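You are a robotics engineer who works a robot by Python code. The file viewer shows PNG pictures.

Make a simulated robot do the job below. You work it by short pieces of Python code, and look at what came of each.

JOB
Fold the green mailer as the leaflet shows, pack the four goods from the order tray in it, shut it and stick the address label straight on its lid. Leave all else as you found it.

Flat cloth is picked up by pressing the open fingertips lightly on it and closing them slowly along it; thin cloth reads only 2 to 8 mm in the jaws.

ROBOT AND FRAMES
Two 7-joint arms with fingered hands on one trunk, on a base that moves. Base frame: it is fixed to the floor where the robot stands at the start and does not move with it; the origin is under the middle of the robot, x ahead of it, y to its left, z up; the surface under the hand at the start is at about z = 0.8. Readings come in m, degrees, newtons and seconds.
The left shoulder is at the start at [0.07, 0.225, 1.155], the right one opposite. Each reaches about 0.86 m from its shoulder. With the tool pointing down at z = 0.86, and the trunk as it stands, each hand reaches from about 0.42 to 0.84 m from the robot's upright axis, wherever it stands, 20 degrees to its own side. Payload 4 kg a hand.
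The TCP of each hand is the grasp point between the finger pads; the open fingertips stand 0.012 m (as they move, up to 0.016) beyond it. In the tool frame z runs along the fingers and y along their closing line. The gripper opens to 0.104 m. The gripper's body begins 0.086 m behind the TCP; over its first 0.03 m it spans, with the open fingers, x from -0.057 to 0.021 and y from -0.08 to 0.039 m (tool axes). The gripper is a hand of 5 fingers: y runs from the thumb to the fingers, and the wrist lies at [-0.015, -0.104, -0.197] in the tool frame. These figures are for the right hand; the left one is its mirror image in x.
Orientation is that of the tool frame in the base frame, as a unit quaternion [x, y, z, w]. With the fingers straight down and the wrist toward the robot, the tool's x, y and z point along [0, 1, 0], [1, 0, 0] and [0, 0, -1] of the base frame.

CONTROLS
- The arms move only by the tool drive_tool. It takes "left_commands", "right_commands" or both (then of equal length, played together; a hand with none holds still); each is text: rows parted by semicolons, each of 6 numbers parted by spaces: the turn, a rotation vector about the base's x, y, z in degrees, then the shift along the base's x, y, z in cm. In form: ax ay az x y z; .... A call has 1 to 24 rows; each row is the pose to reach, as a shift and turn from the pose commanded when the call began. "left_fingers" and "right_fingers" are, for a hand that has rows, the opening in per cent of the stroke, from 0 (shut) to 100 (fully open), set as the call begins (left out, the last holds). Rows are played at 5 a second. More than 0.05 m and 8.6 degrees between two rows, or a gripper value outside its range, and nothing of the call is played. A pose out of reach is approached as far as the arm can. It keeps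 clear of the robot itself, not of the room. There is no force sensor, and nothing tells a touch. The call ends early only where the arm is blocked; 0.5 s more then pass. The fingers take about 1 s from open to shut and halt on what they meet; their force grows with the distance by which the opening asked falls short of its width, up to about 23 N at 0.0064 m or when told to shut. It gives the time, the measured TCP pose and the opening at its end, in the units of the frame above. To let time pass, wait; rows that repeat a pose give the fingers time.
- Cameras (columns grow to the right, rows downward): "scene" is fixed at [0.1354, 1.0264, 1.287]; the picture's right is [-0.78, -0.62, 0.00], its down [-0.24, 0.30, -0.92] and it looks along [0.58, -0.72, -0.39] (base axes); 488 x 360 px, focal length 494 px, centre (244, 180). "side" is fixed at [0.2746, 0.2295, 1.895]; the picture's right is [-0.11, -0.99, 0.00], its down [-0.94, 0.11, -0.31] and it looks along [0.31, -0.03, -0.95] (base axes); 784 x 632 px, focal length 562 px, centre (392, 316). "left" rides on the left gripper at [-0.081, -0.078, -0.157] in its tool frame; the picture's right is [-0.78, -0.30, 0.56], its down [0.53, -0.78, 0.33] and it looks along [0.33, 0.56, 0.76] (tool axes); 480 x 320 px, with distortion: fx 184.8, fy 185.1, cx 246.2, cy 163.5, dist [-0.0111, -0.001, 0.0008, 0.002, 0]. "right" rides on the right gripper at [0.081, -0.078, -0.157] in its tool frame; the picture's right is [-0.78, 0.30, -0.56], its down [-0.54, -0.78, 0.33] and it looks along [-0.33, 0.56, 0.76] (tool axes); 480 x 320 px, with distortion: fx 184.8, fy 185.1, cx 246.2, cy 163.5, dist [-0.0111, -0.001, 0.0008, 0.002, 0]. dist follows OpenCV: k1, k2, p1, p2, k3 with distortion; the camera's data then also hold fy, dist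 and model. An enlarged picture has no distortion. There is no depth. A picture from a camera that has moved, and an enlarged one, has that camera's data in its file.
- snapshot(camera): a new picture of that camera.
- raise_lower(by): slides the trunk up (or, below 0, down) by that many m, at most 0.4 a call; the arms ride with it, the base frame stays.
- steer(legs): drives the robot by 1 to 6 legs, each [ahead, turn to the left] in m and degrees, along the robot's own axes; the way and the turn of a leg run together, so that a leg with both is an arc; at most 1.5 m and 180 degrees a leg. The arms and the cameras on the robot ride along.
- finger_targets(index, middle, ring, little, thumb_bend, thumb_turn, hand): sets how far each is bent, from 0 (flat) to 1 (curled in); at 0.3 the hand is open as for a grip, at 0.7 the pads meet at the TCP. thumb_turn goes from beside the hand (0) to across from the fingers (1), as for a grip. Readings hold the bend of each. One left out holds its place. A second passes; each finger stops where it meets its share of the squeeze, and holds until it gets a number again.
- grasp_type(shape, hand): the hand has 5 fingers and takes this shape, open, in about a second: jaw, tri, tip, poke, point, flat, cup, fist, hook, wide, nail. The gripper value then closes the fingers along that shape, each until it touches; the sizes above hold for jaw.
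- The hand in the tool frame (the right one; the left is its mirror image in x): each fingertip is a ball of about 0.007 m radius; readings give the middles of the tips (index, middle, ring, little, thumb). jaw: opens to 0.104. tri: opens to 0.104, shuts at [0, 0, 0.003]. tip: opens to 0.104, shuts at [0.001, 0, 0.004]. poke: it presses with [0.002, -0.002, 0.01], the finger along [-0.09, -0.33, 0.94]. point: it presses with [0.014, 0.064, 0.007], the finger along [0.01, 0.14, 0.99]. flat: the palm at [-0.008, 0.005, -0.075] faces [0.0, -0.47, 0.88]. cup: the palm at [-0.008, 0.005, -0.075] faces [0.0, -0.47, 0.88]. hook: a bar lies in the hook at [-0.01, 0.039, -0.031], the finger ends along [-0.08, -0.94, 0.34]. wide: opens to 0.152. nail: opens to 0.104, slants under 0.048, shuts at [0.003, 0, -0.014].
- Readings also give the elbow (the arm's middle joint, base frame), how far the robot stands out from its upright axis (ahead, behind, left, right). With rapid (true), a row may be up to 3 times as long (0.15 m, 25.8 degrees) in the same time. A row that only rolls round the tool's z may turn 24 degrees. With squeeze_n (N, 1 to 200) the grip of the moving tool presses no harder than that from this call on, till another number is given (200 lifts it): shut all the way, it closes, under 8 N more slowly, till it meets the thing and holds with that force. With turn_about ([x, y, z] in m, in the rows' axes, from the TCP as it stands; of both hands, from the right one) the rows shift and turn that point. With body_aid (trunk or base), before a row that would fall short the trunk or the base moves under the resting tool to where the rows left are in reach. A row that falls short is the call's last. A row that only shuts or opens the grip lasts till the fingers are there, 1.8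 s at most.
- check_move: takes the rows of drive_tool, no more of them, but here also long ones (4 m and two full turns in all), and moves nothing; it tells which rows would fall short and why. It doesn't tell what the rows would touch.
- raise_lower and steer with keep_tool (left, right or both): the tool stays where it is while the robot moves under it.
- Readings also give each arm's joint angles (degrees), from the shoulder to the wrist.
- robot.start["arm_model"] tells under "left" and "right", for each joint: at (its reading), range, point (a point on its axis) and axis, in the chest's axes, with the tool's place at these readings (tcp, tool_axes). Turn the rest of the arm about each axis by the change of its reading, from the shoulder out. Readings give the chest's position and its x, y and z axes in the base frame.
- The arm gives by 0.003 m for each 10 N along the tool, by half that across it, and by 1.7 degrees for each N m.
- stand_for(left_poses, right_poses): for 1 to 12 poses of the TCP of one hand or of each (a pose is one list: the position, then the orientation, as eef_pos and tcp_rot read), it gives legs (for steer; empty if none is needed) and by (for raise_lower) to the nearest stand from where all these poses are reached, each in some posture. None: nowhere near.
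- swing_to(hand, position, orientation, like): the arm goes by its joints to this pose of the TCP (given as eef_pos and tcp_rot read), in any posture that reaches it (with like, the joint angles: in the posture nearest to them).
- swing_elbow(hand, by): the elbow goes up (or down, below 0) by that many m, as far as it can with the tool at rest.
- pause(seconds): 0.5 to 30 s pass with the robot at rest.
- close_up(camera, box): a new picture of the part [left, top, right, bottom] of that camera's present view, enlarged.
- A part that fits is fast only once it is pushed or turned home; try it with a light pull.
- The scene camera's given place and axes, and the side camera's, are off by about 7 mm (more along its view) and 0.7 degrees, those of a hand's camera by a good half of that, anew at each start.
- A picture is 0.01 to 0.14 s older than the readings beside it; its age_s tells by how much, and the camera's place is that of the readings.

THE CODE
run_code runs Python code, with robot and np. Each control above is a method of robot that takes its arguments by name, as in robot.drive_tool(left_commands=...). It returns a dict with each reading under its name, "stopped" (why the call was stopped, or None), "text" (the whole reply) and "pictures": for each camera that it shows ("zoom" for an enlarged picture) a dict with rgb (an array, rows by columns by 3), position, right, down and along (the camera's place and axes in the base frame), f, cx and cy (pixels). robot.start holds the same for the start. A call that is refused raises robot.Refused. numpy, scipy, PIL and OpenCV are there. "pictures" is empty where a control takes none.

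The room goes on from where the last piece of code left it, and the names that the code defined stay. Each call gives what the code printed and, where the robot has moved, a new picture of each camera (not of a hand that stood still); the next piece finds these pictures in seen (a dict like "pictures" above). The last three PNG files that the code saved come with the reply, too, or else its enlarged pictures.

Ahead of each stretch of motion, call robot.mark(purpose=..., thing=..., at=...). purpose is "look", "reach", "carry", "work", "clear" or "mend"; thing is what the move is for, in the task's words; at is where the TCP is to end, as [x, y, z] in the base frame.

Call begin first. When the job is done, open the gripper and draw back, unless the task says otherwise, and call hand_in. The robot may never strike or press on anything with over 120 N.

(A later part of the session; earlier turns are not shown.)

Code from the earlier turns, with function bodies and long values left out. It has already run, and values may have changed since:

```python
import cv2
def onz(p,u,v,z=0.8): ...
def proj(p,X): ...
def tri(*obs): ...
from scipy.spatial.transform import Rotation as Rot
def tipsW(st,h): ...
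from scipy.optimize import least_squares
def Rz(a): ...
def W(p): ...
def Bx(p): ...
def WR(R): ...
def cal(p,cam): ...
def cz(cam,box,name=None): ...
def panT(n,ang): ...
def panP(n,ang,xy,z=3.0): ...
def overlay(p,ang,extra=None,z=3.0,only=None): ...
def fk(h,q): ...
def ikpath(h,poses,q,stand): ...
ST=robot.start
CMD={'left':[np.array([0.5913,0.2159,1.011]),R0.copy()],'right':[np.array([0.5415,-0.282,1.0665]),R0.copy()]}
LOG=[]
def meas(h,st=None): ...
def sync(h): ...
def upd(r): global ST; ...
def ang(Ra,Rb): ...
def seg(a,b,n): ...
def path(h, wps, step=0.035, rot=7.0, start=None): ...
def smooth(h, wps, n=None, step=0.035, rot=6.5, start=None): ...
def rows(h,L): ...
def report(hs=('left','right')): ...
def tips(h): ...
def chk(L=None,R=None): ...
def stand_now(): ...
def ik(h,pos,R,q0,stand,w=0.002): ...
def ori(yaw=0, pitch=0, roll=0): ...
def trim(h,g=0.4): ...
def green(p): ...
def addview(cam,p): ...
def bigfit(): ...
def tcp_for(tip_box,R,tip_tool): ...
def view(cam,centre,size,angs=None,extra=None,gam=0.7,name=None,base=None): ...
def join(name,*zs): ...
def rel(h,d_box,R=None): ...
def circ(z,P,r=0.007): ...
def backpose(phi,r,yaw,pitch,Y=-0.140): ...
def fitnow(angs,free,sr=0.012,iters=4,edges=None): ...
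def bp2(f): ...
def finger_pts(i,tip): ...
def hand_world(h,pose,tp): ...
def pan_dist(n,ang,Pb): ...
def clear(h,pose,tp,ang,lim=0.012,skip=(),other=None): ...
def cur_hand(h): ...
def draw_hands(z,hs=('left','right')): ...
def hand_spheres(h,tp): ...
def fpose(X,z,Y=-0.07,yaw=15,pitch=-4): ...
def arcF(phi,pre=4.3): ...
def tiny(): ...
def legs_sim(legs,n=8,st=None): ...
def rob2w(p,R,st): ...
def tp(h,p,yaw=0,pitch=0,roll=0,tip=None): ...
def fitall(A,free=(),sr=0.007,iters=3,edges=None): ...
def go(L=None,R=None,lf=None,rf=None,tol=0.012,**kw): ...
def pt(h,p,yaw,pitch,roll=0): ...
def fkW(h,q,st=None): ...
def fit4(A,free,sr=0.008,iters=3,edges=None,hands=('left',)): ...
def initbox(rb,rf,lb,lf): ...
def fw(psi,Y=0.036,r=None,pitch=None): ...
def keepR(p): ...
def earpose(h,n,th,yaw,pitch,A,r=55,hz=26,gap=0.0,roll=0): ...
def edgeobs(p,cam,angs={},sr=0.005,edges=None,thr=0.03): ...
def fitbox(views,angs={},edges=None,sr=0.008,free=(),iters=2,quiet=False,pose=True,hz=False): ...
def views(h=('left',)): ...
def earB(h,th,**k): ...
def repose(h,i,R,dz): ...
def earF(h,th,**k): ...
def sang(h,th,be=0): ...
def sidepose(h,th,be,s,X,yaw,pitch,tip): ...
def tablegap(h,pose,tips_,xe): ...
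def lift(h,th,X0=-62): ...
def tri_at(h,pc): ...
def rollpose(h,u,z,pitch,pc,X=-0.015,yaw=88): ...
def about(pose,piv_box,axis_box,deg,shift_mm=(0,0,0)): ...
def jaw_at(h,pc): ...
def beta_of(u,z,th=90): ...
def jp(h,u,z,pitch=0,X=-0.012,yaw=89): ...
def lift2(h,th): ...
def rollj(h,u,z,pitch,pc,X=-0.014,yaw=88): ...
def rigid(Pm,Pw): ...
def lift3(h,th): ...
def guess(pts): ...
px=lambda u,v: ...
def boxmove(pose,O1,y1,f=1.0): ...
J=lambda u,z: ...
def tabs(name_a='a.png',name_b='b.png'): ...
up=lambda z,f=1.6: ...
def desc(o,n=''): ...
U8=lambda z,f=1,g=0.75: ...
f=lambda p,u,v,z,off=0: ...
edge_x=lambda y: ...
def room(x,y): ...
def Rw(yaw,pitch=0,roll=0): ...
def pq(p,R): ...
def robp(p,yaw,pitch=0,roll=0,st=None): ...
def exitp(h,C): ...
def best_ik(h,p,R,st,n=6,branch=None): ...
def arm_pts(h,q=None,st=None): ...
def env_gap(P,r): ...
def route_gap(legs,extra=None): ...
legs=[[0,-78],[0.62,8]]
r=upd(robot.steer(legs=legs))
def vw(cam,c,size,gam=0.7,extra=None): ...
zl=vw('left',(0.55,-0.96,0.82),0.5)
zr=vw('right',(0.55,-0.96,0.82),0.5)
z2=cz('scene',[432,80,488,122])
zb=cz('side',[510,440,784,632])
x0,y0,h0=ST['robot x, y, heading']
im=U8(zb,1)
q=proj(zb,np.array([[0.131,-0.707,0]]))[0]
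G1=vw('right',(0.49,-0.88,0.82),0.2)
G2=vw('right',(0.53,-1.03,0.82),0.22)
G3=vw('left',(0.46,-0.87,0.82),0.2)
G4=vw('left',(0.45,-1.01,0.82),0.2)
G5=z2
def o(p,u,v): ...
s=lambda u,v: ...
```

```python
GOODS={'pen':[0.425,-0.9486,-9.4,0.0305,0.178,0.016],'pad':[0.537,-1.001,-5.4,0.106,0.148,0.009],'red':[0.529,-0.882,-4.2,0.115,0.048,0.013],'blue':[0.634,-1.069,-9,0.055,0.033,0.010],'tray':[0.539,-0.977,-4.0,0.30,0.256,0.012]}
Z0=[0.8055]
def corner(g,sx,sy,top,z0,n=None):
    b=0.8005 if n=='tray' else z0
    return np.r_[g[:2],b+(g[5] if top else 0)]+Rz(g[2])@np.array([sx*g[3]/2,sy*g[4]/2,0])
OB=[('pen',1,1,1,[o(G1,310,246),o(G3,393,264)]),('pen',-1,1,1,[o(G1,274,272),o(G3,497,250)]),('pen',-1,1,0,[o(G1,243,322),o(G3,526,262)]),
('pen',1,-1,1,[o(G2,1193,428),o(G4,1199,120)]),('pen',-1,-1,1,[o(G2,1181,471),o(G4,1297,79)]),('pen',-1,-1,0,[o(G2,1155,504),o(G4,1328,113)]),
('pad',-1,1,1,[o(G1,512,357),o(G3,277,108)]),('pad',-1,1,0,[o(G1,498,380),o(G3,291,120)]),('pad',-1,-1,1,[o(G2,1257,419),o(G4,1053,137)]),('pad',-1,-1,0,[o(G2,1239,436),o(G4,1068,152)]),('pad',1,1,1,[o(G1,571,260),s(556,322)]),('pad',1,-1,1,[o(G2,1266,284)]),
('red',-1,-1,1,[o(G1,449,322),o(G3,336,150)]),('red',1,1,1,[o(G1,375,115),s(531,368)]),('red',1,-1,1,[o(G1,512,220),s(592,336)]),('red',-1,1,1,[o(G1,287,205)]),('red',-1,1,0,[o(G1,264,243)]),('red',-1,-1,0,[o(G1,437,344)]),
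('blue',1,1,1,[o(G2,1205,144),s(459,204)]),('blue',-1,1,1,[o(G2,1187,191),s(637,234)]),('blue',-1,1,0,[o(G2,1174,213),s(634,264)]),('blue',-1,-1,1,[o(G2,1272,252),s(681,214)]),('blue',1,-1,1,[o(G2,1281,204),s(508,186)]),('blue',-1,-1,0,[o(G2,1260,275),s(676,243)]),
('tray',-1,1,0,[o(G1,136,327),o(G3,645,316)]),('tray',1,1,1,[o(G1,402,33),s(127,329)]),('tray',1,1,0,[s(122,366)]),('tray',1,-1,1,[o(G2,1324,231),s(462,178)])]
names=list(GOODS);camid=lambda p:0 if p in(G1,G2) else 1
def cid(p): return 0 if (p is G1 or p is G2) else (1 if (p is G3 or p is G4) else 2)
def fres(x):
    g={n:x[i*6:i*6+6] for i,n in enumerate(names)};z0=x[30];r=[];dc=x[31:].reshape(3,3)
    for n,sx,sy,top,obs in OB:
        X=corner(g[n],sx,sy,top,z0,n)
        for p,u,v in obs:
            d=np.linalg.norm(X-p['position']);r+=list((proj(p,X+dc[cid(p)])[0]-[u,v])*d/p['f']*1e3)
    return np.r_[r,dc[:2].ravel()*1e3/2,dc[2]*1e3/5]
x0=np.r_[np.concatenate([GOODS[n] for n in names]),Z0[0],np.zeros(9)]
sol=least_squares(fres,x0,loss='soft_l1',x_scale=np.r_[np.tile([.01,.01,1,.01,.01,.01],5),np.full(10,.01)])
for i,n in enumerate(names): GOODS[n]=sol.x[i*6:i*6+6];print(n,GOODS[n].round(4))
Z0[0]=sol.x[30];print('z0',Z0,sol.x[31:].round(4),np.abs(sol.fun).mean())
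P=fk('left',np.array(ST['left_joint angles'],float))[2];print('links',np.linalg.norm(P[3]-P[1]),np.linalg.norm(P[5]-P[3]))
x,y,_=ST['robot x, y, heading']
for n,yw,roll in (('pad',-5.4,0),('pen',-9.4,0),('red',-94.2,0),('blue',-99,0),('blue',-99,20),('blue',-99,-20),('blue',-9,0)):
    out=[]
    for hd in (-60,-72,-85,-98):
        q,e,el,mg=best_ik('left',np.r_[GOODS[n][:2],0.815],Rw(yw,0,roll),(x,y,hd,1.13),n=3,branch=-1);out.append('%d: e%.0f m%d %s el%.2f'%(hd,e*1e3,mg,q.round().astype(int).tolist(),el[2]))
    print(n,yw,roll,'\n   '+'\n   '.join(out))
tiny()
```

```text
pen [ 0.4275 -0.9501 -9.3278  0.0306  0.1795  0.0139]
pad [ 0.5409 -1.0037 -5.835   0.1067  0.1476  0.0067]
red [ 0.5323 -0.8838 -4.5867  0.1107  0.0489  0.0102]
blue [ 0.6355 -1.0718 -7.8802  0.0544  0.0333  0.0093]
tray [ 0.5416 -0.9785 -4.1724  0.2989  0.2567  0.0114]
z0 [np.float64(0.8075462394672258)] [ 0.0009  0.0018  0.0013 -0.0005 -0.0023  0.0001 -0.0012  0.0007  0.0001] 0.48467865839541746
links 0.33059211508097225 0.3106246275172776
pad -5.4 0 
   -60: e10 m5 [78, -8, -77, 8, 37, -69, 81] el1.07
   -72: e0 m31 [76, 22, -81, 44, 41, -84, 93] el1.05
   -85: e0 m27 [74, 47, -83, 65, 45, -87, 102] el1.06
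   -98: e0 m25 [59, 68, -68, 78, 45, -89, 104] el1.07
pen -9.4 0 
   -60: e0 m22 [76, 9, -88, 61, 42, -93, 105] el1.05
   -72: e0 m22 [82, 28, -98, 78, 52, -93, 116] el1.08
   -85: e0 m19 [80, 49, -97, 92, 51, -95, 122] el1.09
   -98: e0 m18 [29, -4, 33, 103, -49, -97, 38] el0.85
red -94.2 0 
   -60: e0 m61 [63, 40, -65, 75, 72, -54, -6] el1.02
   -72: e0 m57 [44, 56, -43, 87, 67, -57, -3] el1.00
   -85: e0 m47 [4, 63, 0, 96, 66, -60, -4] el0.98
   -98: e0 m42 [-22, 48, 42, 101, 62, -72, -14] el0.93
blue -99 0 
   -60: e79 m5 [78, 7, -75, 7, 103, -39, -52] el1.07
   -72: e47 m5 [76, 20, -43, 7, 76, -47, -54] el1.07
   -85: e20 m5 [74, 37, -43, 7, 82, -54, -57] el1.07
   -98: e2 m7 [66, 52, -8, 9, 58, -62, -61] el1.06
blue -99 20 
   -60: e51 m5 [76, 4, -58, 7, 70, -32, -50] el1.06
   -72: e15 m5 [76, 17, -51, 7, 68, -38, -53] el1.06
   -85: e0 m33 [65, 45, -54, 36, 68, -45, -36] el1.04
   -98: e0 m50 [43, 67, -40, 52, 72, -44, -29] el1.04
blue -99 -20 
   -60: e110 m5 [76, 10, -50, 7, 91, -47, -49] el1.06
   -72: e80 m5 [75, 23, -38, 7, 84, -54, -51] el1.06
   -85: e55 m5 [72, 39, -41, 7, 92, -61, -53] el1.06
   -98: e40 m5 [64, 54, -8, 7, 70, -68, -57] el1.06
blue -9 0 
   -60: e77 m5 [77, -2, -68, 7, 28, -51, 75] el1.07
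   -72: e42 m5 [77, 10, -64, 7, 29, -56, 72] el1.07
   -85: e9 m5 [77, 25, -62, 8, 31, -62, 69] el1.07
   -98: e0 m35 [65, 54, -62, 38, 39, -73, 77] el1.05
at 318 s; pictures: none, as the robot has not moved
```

```python
def gpose(n,dz,along=0.0,yaw_add=0,roll=0,pitch=0,across=0.0):
    g=GOODS[n];R=Rw(g[2]+yaw_add,pitch,roll);Ry_=Rz(g[2]+yaw_add)
    return (np.r_[g[:2],Z0[0]+dz]+Ry_@np.array([across,along,0]),R)
print('roll sign test (left, little-finger side goes):',(Rw(0,0,10)@np.array([0.03,0,0])).round(4))
H=gpose('pad',0.055,-0.005,roll=-2)
LL=smooth('left',[((CMD['left'][0]+H[0])/2+[0,0,0.03],None),H])
LL=smooth('left',[(H[0]+[-0.03,0.03,0.08],Rw(-25,3)),H])
r=robot.check_move(left_commands=rows('left',LL));print(len(LL),r['text'][:200])
for o_ in ikpath('left',LL[::3]+[LL[-1]],ST['left_joint angles'],stand_now()): print(o_)
tiny()
```

```text
roll sign test (left, little-finger side goes): [0.     0.0295 0.0052]
14 every row is in reach
left fingertips at the last pose, as now bent (base frame): [[0.57, -1.019, 0.859], [0.572, -1.002, 0.858], [0.573, -0.986, 0.862], [0.578, -0.971, 0.873], [0.51, -1.007, 0.86]]
(array([ 66.,  64., -63., 129.,  46., -74.,  59.]), np.float64(0.0), array([ 0.57, -0.47,  1.1 ]), 15)
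(array([ 78.,  59., -77., 119.,  44., -78.,  71.]), np.float64(0.0), array([ 0.56, -0.5 ,  1.12]), 25)
(array([ 83.,  49., -86., 101.,  44., -82.,  83.]), np.float64(0.0), array([ 0.54, -0.56,  1.13]), 33)
(array([ 84.,  38., -89.,  78.,  46., -84.,  92.]), np.float64(0.0), array([ 0.51, -0.61,  1.13]), 31)
(array([ 80.,  27., -86.,  54.,  45., -84.,  94.]), np.float64(0.0), array([ 0.46, -0.65,  1.11]), 31)
(array([ 78.,  23., -82.,  45.,  43., -83.,  94.]), np.float64(0.0), array([ 0.44, -0.67,  1.09]), 32)
at 318 s; pictures: scene, side
```

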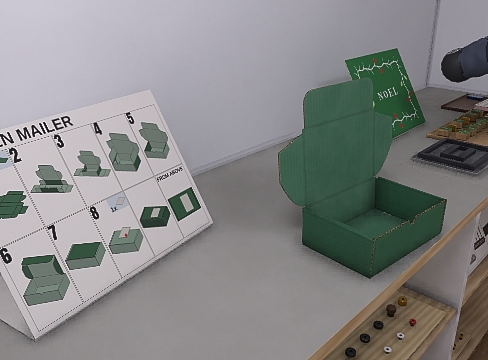

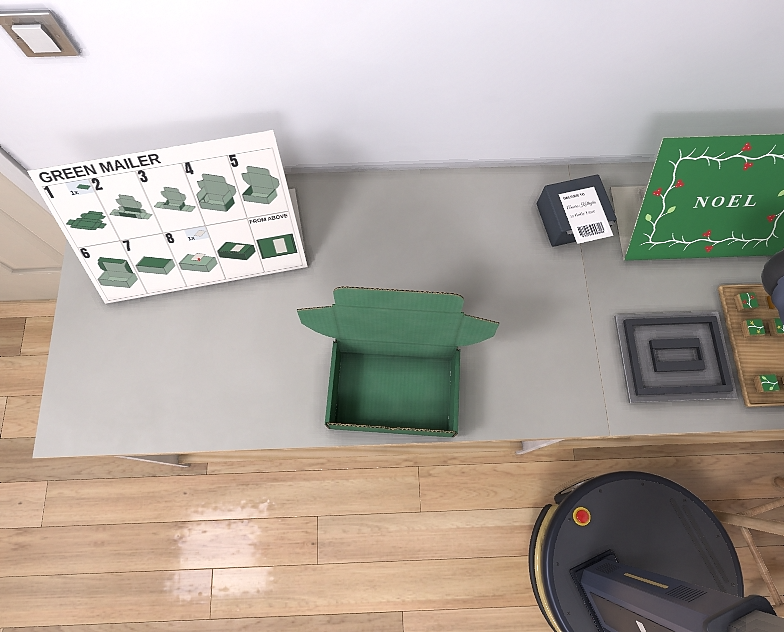

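```python
robot.mark(purpose='reach',thing='practice pad',at=[float(x) for x in gpose('pad',0.009,-0.005)[0]])
upd(robot.grasp_type(shape='wide',hand='left'))
ok=go(L=LL,lf=79)
def rep(h):
    p,R=meas(h);print(h,p.round(4),'err',((p-CMD[h][0])*1e3).round(1),np.degrees(Rot.from_matrix(R@CMD[h][1].T).as_rotvec()).round(1),'w',ST[h+'_width'],'q',np.round(ST[h+'_joint angles']).astype(int),'el',np.round(ST[h+'_elbow'],2),'t',ST['clock'])
rep('left');print(tipsW(ST,'left').round(4));print(np.round(np.array(ST['left_fingertips'])*1e3))
def gpts(ns,top=1): return np.array([corner(GOODS[n],a,b,top,Z0[0],n) for n in ns for a in(-1,1) for b in(-1,1)])
ex=gpts(['pad','pen','red','blue'])
za=vw('left',(0.53,-1.03,0.81),0.24,extra=ex);zb=vw('right',(0.53,-1.0,0.82),0.3,extra=ex)
join('a.png',up(za),up(zb))
```

```text
left [ 0.5396 -1.0107  0.8624] err [-0.8 -2.1 -0.1] [ 0.2  0.2 -0.2] w 0.1184 q [ 66  17 -45  45  11 -90  81] el [ 0.42 -0.67  1.04] t 321.8
[[ 0.604  -1.0232  0.8645]
 [ 0.6075 -1.007   0.8612]
 [ 0.6098 -0.9911  0.8659]
 [ 0.6056 -0.9743  0.8832]
 [ 0.4729 -1.0028  0.8645]]
[[ -6.  65.  -2.]
 [ 11.  67.   1.]
 [ 27.  68.  -5.]
 [ 42.  62. -22.]
 [  1. -67.  -2.]]
at 322 s; pictures: scene, left, side, a.png
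```

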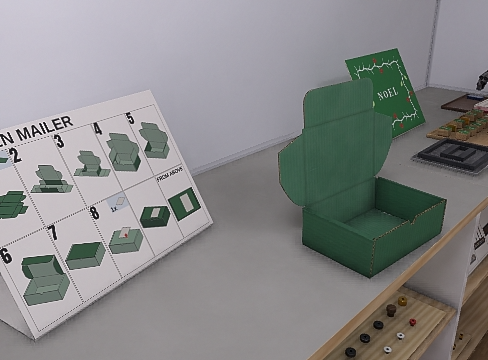

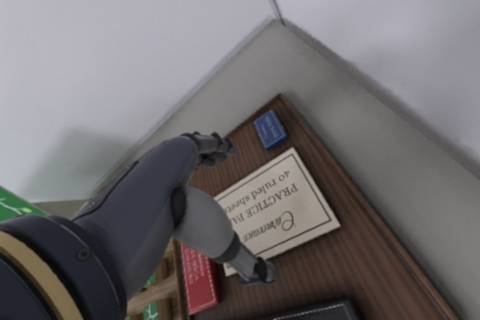

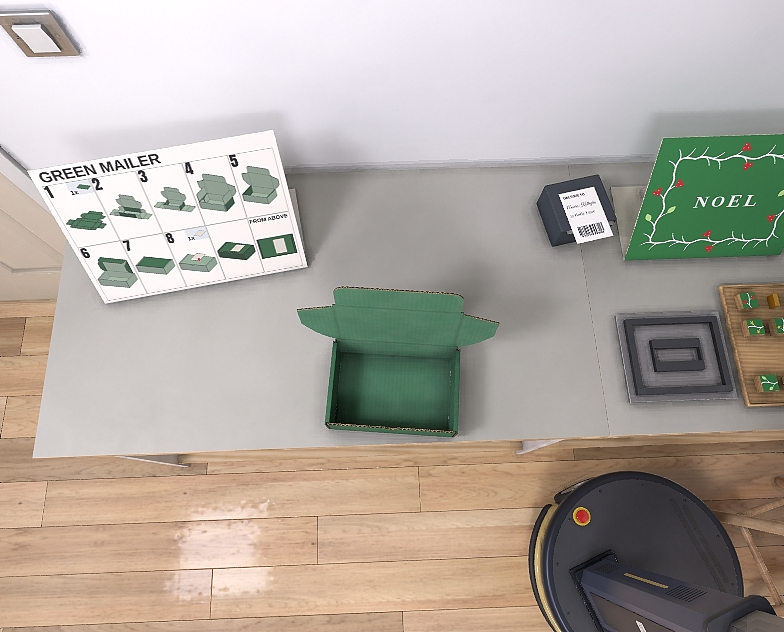

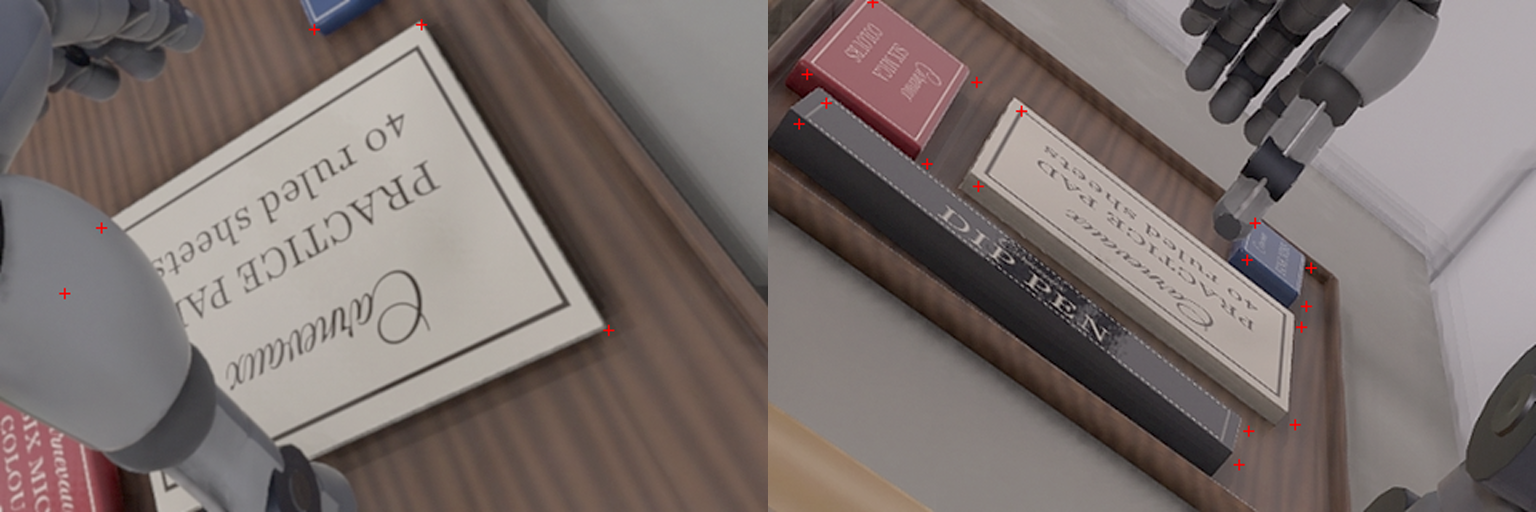

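```python
GP=gpose('pad',0.8140-Z0[0],-0.004,roll=-2)
ok=go(L=[(GP[0]+[0,0,d],GP[1]) for d in (0.028,0.012,0.003,0)])
rep('left');print(tipsW(ST,'left').round(4))
zc=vw('left',(0.50,-1.01,0.81),0.15);join('b.png',up(zc))
```

```text
left [ 0.5391 -1.0087  0.8139] err [-1.4 -1.1 -0.1] [ 0.3  0.1 -0.3] w 0.1184 q [ 63  15 -45  40   9 -83  83] el [ 0.4  -0.67  1.02] t 323.0
[[ 0.6034 -1.0214  0.8161]
 [ 0.609  -1.0058  0.8126]
 [ 0.6094 -0.9893  0.8175]
 [ 0.6051 -0.9725  0.8349]
 [ 0.4724 -1.0006  0.816 ]]
at 323 s; pictures: scene, left, side, b.png
```

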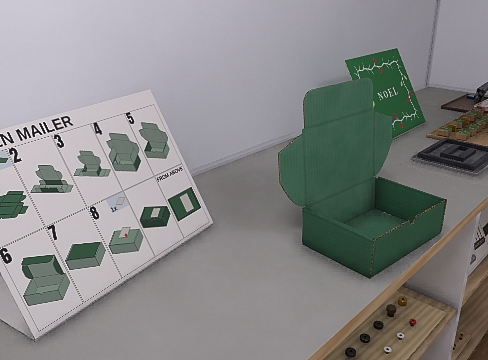

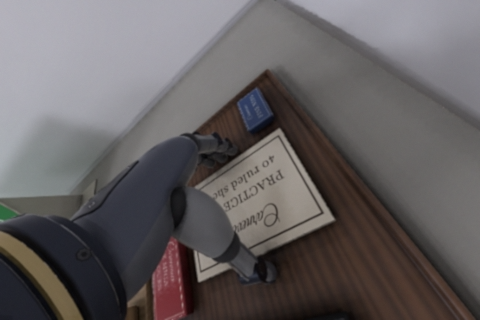

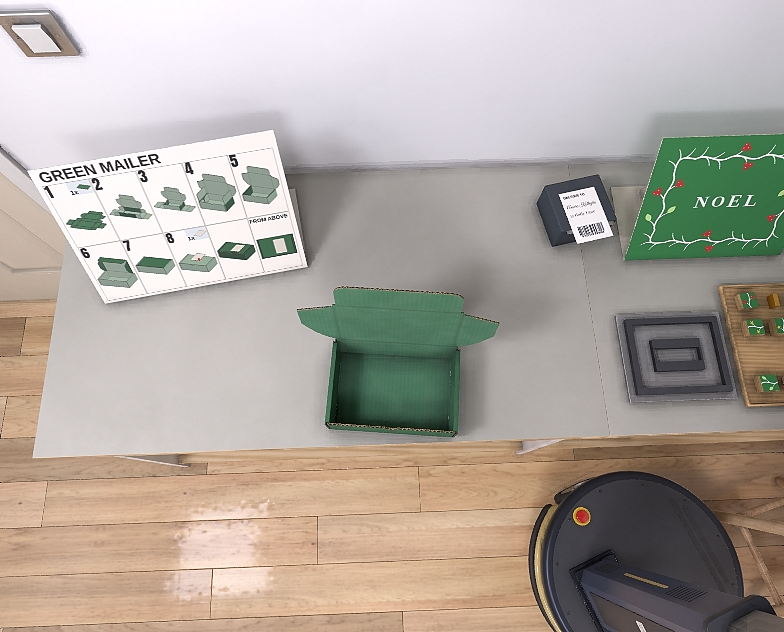

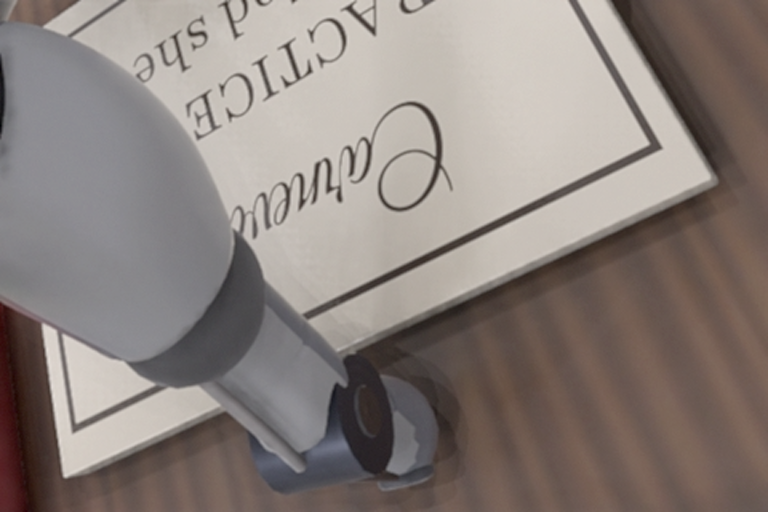

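```python
Z0[0]=0.8058
R_=CMD['left'][1];p_=CMD['left'][0]+[0.001,0,0.001]
ok=go(L=[(p_,R_)],lf=0)
rep('left');print(tipsW(ST,'left').round(4))
robot.mark(purpose='carry',thing='practice pad',at=[float(x) for x in W((0,0,0.014))])
if ST['left_width']>0.09:
    ok=go(L=[(p_+[0,0,d],R_) for d in (0.006,0.016,0.034,0.06)])
    rep('left');print(np.round(np.array(ST['left_fingertips'])*1e3))
zc=vw('left',(0.53,-1.01,0.86),0.26);zb=vw('right',(0.53,-1.0,0.85),0.3);join('b.png',up(zc),up(zb))
```

```text
left [ 0.5405 -1.0085  0.8173] err [-1.  -0.9  2.3] [ 0.2 -0.3 -0.2] w 0.1052 q [ 63  15 -45  41   9 -84  83] el [ 0.41 -0.67  1.02] t 323.7
[[ 0.5984 -1.0208  0.8147]
 [ 0.6031 -1.004   0.8136]
 [ 0.6033 -0.9882  0.8167]
 [ 0.5916 -0.9711  0.8297]
 [ 0.482  -1.0024  0.8156]]
left [ 0.5419 -1.0097  0.8769] err [ 0.4 -2.1  1.9] [ 0.2  0.  -0.3] w 0.0892 q [ 66  18 -45  46  12 -91  80] el [ 0.42 -0.67  1.04] t 325.0
[[ -6.  62.   2.]
 [ 11.  43.   4.]
 [ 28.  56.  -1.]
 [ 42.  43. -14.]
 [ -1. -62.   1.]]
at 325 s; pictures: scene, left, side, b.png
```

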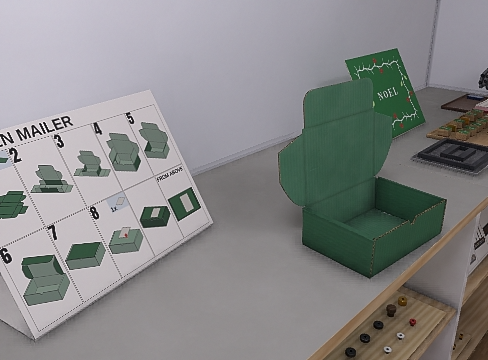

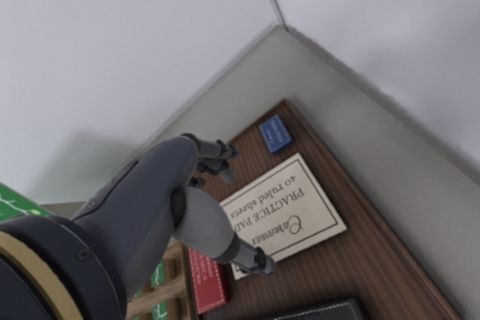

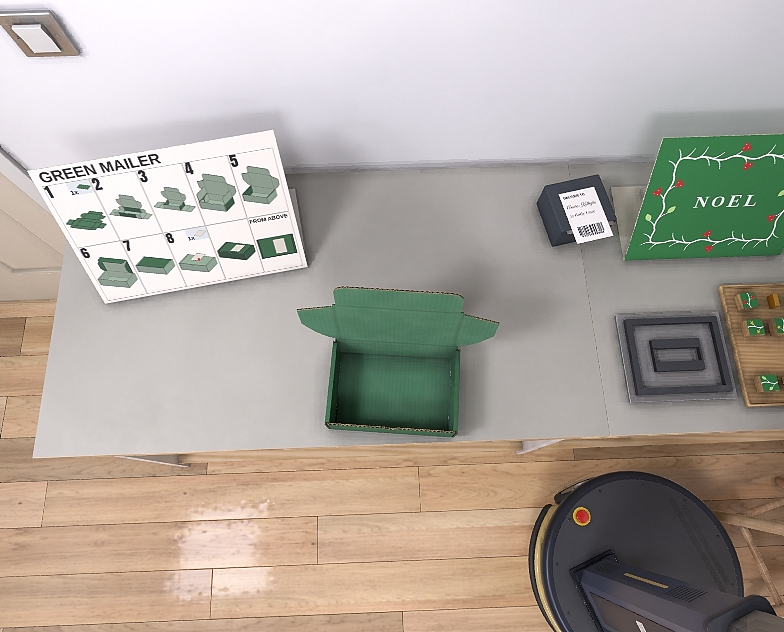

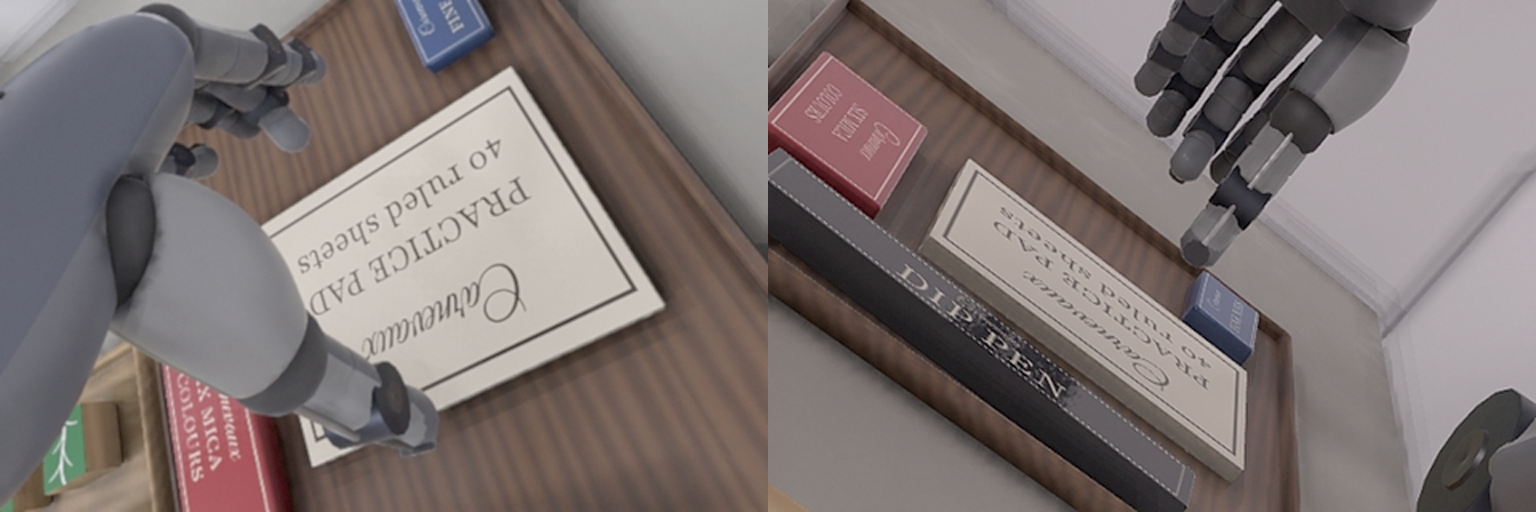

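```python
Z0[0]=0.8065
ex=gpts(['pad']);zc=vw('left',(0.53,-1.01,0.81),0.26,extra=ex)
GP=gpose('pad',0.8176-Z0[0],-0.004,roll=-2,pitch=0.7,across=0.001)
robot.mark(purpose='mend',thing='practice pad',at=[float(x) for x in GP[0]])
ok=go(L=[(GP[0]+[0,0,d],GP[1]) for d in (0.05,0.03,0.012,0.003,0)],lf=79)
rep('left');print(tipsW(ST,'left').round(4))
def grip(h,pc,n=1,**kw):
    r=upd(robot.drive_tool(**{h+'_commands':'; '.join(['0 0 0 0 0 0']*n),h+'_fingers':pc},**kw));return r
r=grip('left',0)
rep('left');print(tipsW(ST,'left').round(4));print(np.round(np.array(ST['left_fingertips'])*1e3))
zd=vw('left',(0.53,-1.01,0.81),0.26,extra=ex);join('b.png',up(zc),up(zd))
```

```text
left [ 0.5411 -1.0097  0.8167] err [-0.4 -2.  -0.9] [ 0.3  0.  -0.3] w 0.1194 q [ 63  15 -46  40   9 -83  83] el [ 0.4  -0.67  1.02] t 328.9
[[ 0.6063 -1.0222  0.8197]
 [ 0.609  -1.0055  0.8182]
 [ 0.6115 -0.9889  0.8213]
 [ 0.6093 -0.973   0.8411]
 [ 0.4741 -1.0025  0.8194]]
left [ 0.5424 -1.0101  0.8186] err [ 0.9 -2.4  1. ] [ 0.3  0.  -0.3] w 0.1002 q [ 63  15 -46  40   9 -84  83] el [ 0.4  -0.67  1.02] t 330.2
[[ 0.5948 -1.0227  0.815 ]
 [ 0.5954 -1.0043  0.815 ]
 [ 0.5942 -0.9875  0.8182]
 [ 0.5965 -0.9726  0.8339]
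 [ 0.4783 -1.0018  0.8191]]
[[ -7.  53.   4.]
 [ 12.  52.   4.]
 [ 28.  49.   0.]
 [ 43.  50. -16.]
 [  1. -65.  -1.]]
at 330 s; pictures: scene, left, side, b.png
```

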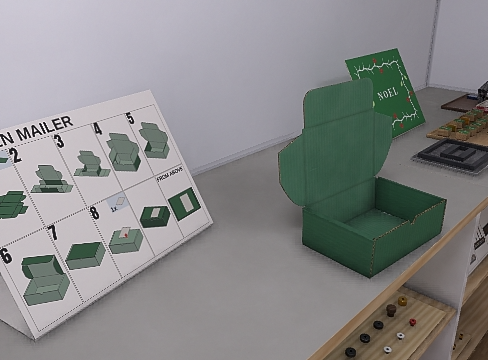

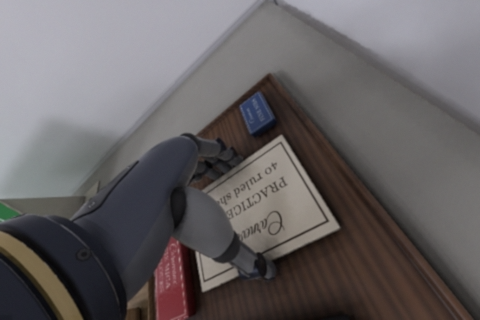

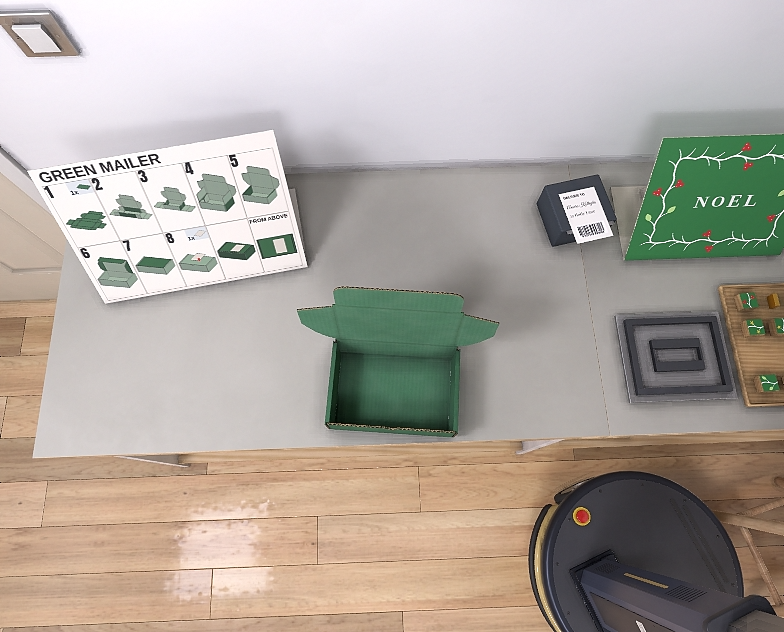

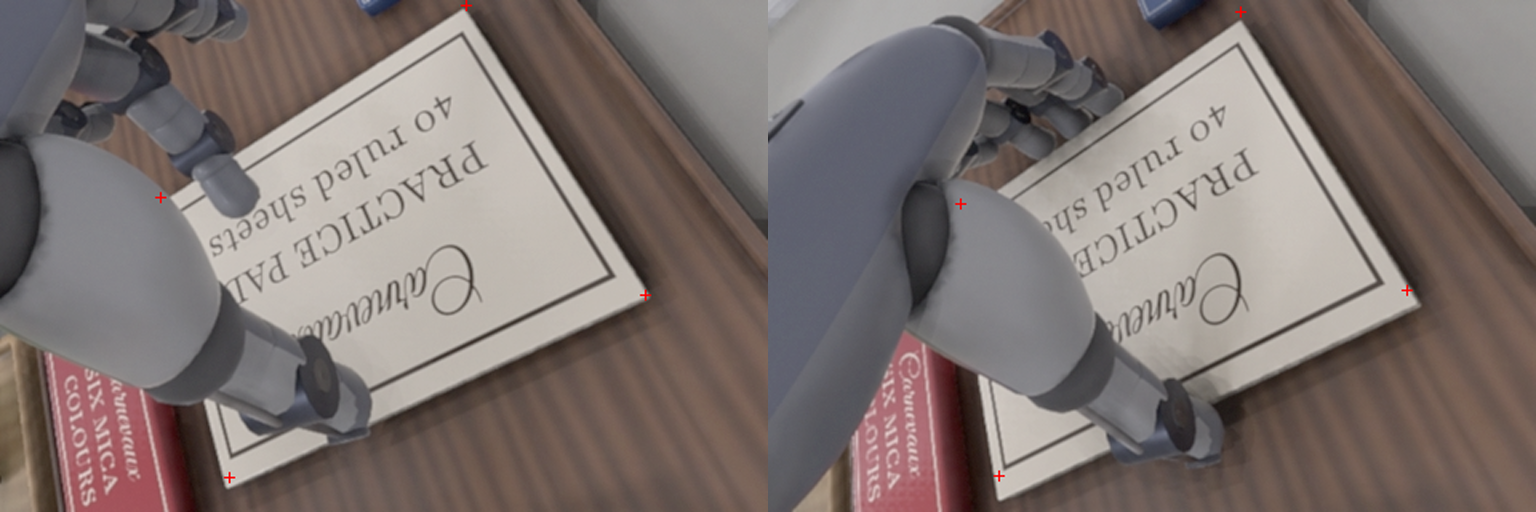

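```python
def rot_about(pose,c,axis,deg,shift=(0,0,0)):
    R=Rot.from_rotvec(np.radians(deg)*np.array(axis,float)/np.linalg.norm(axis)).as_matrix();c=np.array(c,float)
    return (c+R@(pose[0]-c)+np.array(shift,float),R@pose[1])
c=tipsW(ST,'left')[1];ax=CMD['left'][1][:,0]
P1=rot_about(CMD['left'],c,ax,-2.2,(0,0,0.0005))
tl=np.array(ST['left_fingertips']);print((P1[0]+tl@P1[1].T).round(4)[[1,4]])
ok=go(L=[P1,P1]);print(tipsW(ST,'left').round(4)[[0,1,2,4]],ST['left_width'])
robot.mark(purpose='carry',thing='practice pad',at=[float(x) for x in W((0,0,0.014))])
ok=go(L=[(P1[0]+[0,0,d],P1[1]) for d in (0.005,0.012,0.022,0.035)])
rep('left');print(np.round(np.array(ST['left_fingertips'])*1e3))
zc=vw('left',(0.53,-1.01,0.85),0.26);zb=vw('right',(0.53,-1.0,0.84),0.3);join('b.png',up(zc),up(zb))
```

```text
[[ 0.5944 -1.0016  0.8144]
 [ 0.4773 -1.      0.814 ]]
[[ 0.5743 -1.0215  0.8206]
 [ 0.5808 -1.0045  0.8225]
 [ 0.5847 -0.9885  0.8251]
 [ 0.4902 -1.0053  0.8186]] 0.0819
left [ 0.5424 -1.0091  0.8502] err [ 1.  -1.3 -0.9] [-0.1 -0.   0.2] w 0.0239 q [ 64  17 -46  46   8 -88  84] el [ 0.41 -0.67  1.03] t 332.6
[[ -6.  21.   4.]
 [ 11.  28.   3.]
 [ 27.  33.   0.]
 [ 43.  36. -12.]
 [  0. -14.   3.]]
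at 333 s; pictures: scene, left, side, b.png
```

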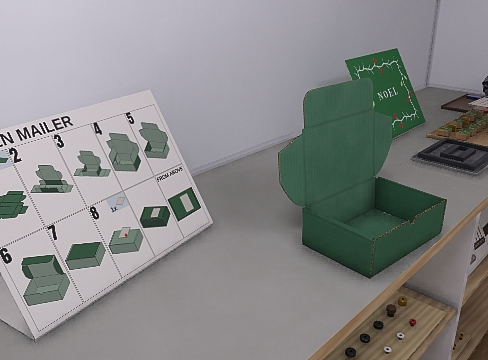

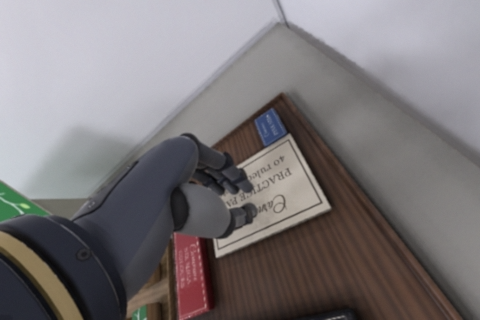

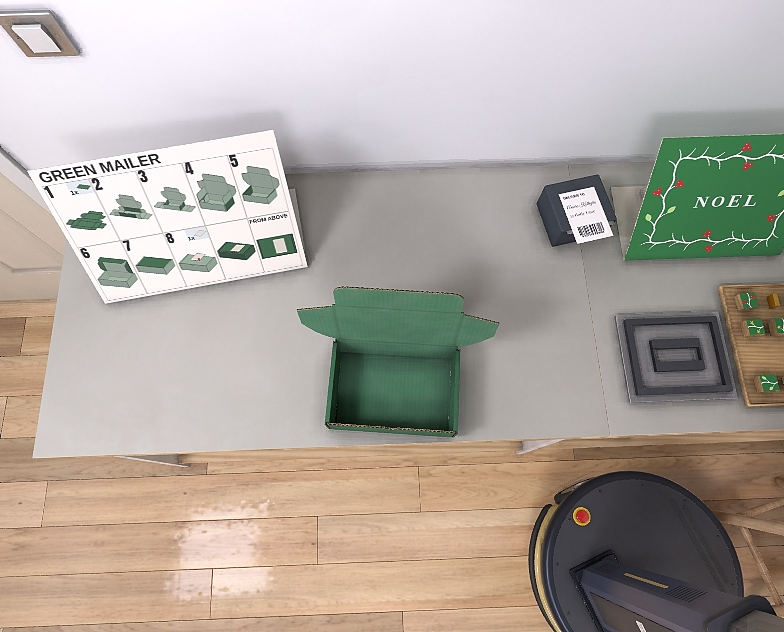

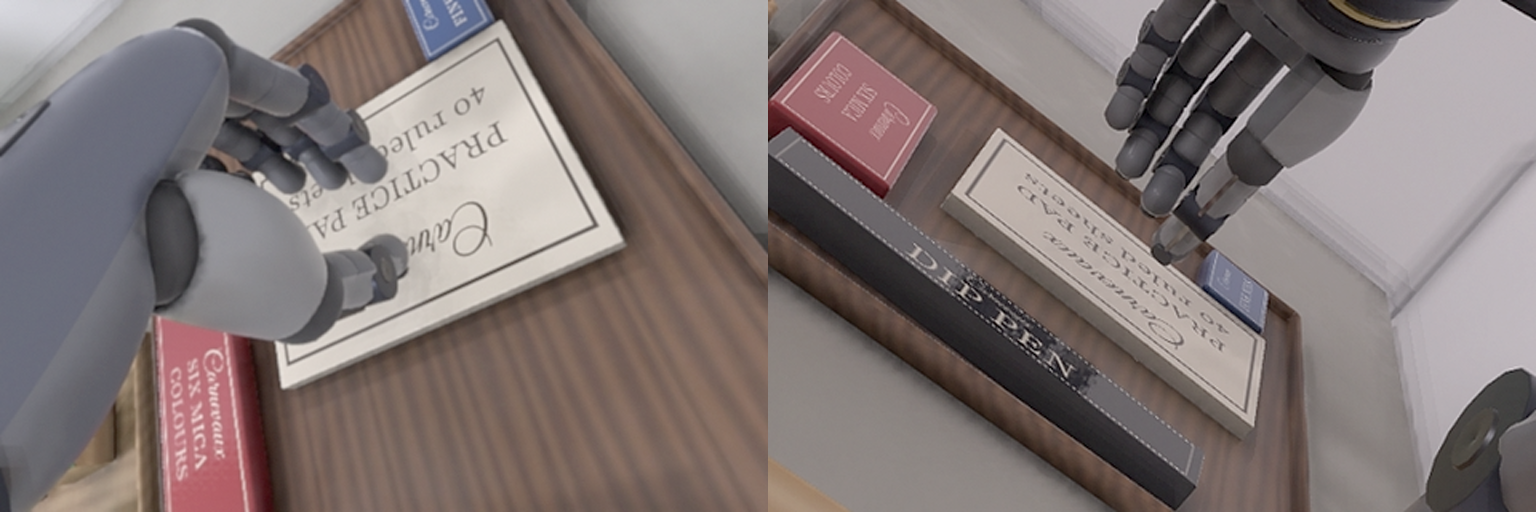

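```python
for zt_ in (0.8125,0.8145,0.8165):
    P=np.array([onz(zc,u/1.6,v/1.6,zt_) for u,v in [(501,20),(625,238),(279,386)]]);print(zt_,P[:,:2].round(4).tolist(),np.linalg.norm(P[0]-P[1]).round(4),np.linalg.norm(P[2]-P[1]).round(4))
P=np.array([onz(zc,u/1.6,v/1.6,0.8145) for u,v in [(501,20),(625,238),(279,386)]])
y,t,e=rigid(np.array([(0.0525,-0.074),(-0.0525,-0.074),(-0.0525,0.074)]),P[:,:2]);print(y,t,e)
GOODS['pad']=np.array([t[0],t[1],y,0.105,0.148,0.008])
ex=gpts(['pad','blue']);z1=vw('left',(0.55,-1.03,0.81),0.24,extra=ex);z2=vw('left',(0.505,-1.07,0.81),0.07);z3=vw('left',(0.53,-1.01,0.85),0.08)
join('a.png',up(z1),up(z2));join('b.png',up(z3))
for l in LOG:
    if l['left_shape']=='wide' or l['right_shape']=='wide':
        h='left' if l['left_shape']=='wide' else 'right';t_=np.array(l[h+'_fingertips'])*1e3
        if l[h+'_width']>0.09 and l['clock']>318: print(l['clock'],h,l[h+'_width'],t_[[0,1,2,4]][:,1:].round(1).tolist())
```

```text
0.8125 [[0.6099, -1.0892], [0.5038, -1.0762], [0.525, -0.9232]] 0.1069 0.1544
0.8145 [[0.6083, -1.0891], [0.5032, -1.0763], [0.5243, -0.9248]] 0.1058 0.1529
0.8165 [[0.6067, -1.089], [0.5027, -1.0763], [0.5235, -0.9264]] 0.1048 0.1513
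-7.930740198800606 [ 0.566  -1.0081] 0.0026780001279008703
318.4 left 0.1496 [[79.8, -13.0], [79.7, -11.3], [79.1, -12.8], [-83.0, -13.9]]
321.8 left 0.1184 [[65.3, -2.2], [67.1, 0.6], [67.8, -4.6], [-67.2, -1.9]]
323.0 left 0.1184 [[65.3, -2.2], [69.2, 0.8], [67.8, -4.6], [-67.2, -1.9]]
323.7 left 0.1052 [[58.9, 3.1], [61.8, 3.6], [60.3, 0.0], [-58.8, 1.4]]
328.9 left 0.1194 [[66.2, -2.1], [67.1, -1.1], [67.8, -4.6], [-67.4, -3.5]]
330.2 left 0.1002 [[53.4, 4.4], [52.0, 3.9], [49.1, 0.1], [-64.6, -1.3]]
at 333 s; pictures: a.png, b.png
```

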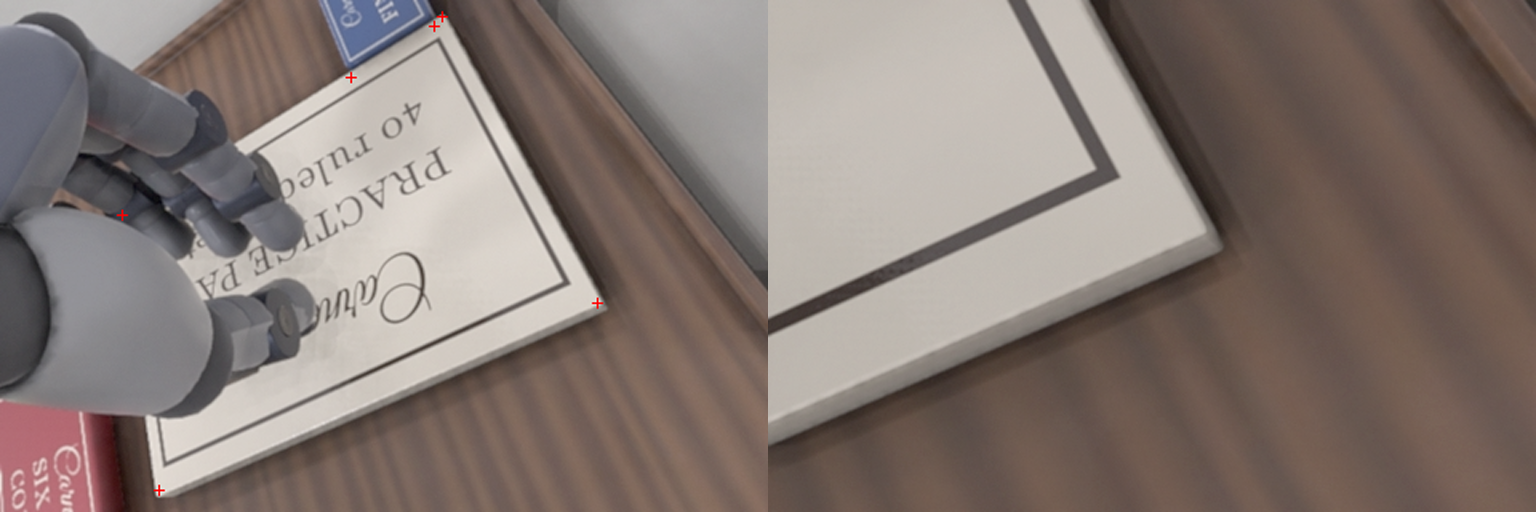

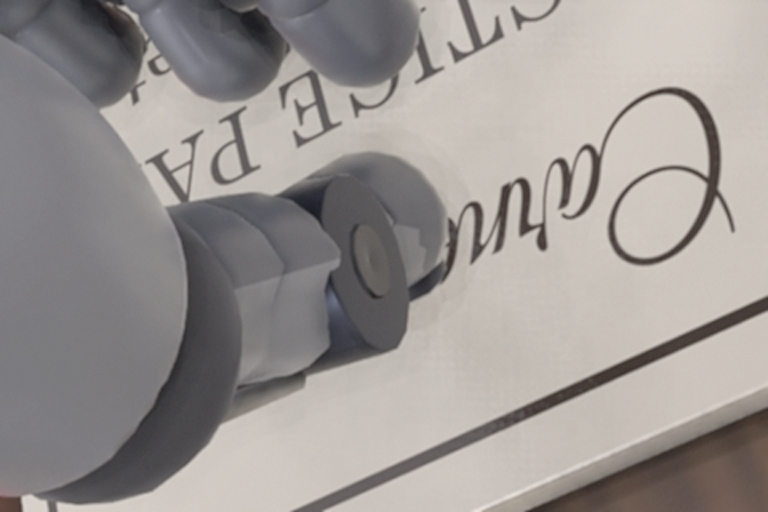

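```python
GP=gpose('pad',0.8162-Z0[0],-0.003,roll=-2,pitch=1.0,across=-0.001)
LL=[(GP[0]+[-0.012,0,0.036],GP[1])]+[(GP[0]+[0,0,d],GP[1]) for d in (0.034,0.031,0.022,0.010,0.003,0)]
r=robot.check_move(left_commands=rows('left',LL));print(r['text'][:40])
robot.mark(purpose='mend',thing='practice pad',at=[float(x) for x in GP[0]])
ok=go(L=LL,lf=78,squeeze_n=6)
rep('left');print(tipsW(ST,'left').round(4))
zd=vw('left',(0.55,-1.01,0.81),0.22,extra=gpts(['pad']));join('b.png',up(zd))
```

```text
every row is in reach
left fingertips at
left [ 0.564  -1.011   0.8154] err [-0.6 -0.1 -0.8] [ 0.2 -0.4  0.1] w 0.1162 q [ 64  16 -45  36   9 -79  80] el [ 0.41 -0.67  1.03] t 334.9
[[ 0.6267 -1.0258  0.817 ]
 [ 0.6316 -1.0089  0.8166]
 [ 0.6346 -0.9923  0.8198]
 [ 0.6317 -0.976   0.8388]
 [ 0.4981 -1.0023  0.8174]]
at 335 s; pictures: scene, left, side, b.png
```

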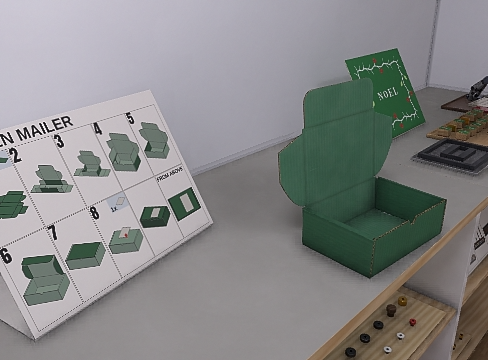

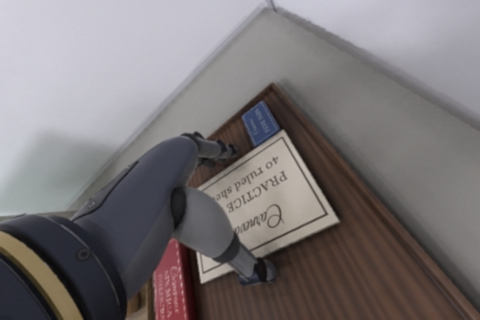

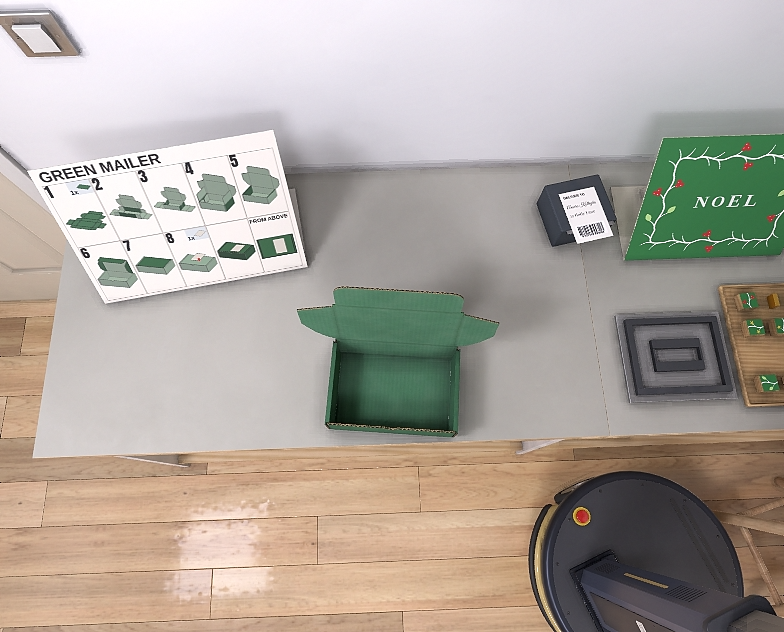

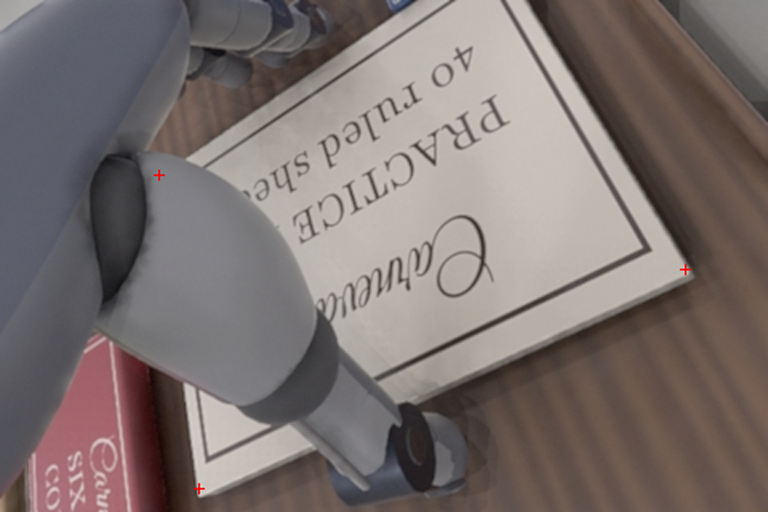

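```python
r=grip('left',0)
rep('left');print(tipsW(ST,'left').round(4));print(np.round(np.array(ST['left_fingertips'])*1e3,1))
zd=vw('left',(0.55,-1.01,0.81),0.22,extra=gpts(['pad']));join('b.png',up(zd))
```

```text
left [ 0.5659 -1.0116  0.8174] err [ 1.3 -0.7  1.2] [ 0.1 -0.4  0. ] w 0.1013 q [ 64  16 -45  36   9 -79  80] el [ 0.41 -0.67  1.03] t 336.0
[[ 0.6194 -1.0252  0.8152]
 [ 0.6207 -1.0081  0.8165]
 [ 0.6221 -0.9913  0.8178]
 [ 0.6298 -0.9765  0.8381]
 [ 0.5028 -1.0027  0.8161]]
[[ -6.   54.8   3.8]
 [ 11.1  53.8   1.9]
 [ 27.9  52.9   0. ]
 [ 42.9  59.  -20.6]
 [  0.1 -63.7  -0.3]]
at 336 s; pictures: scene, left, side, b.png
```

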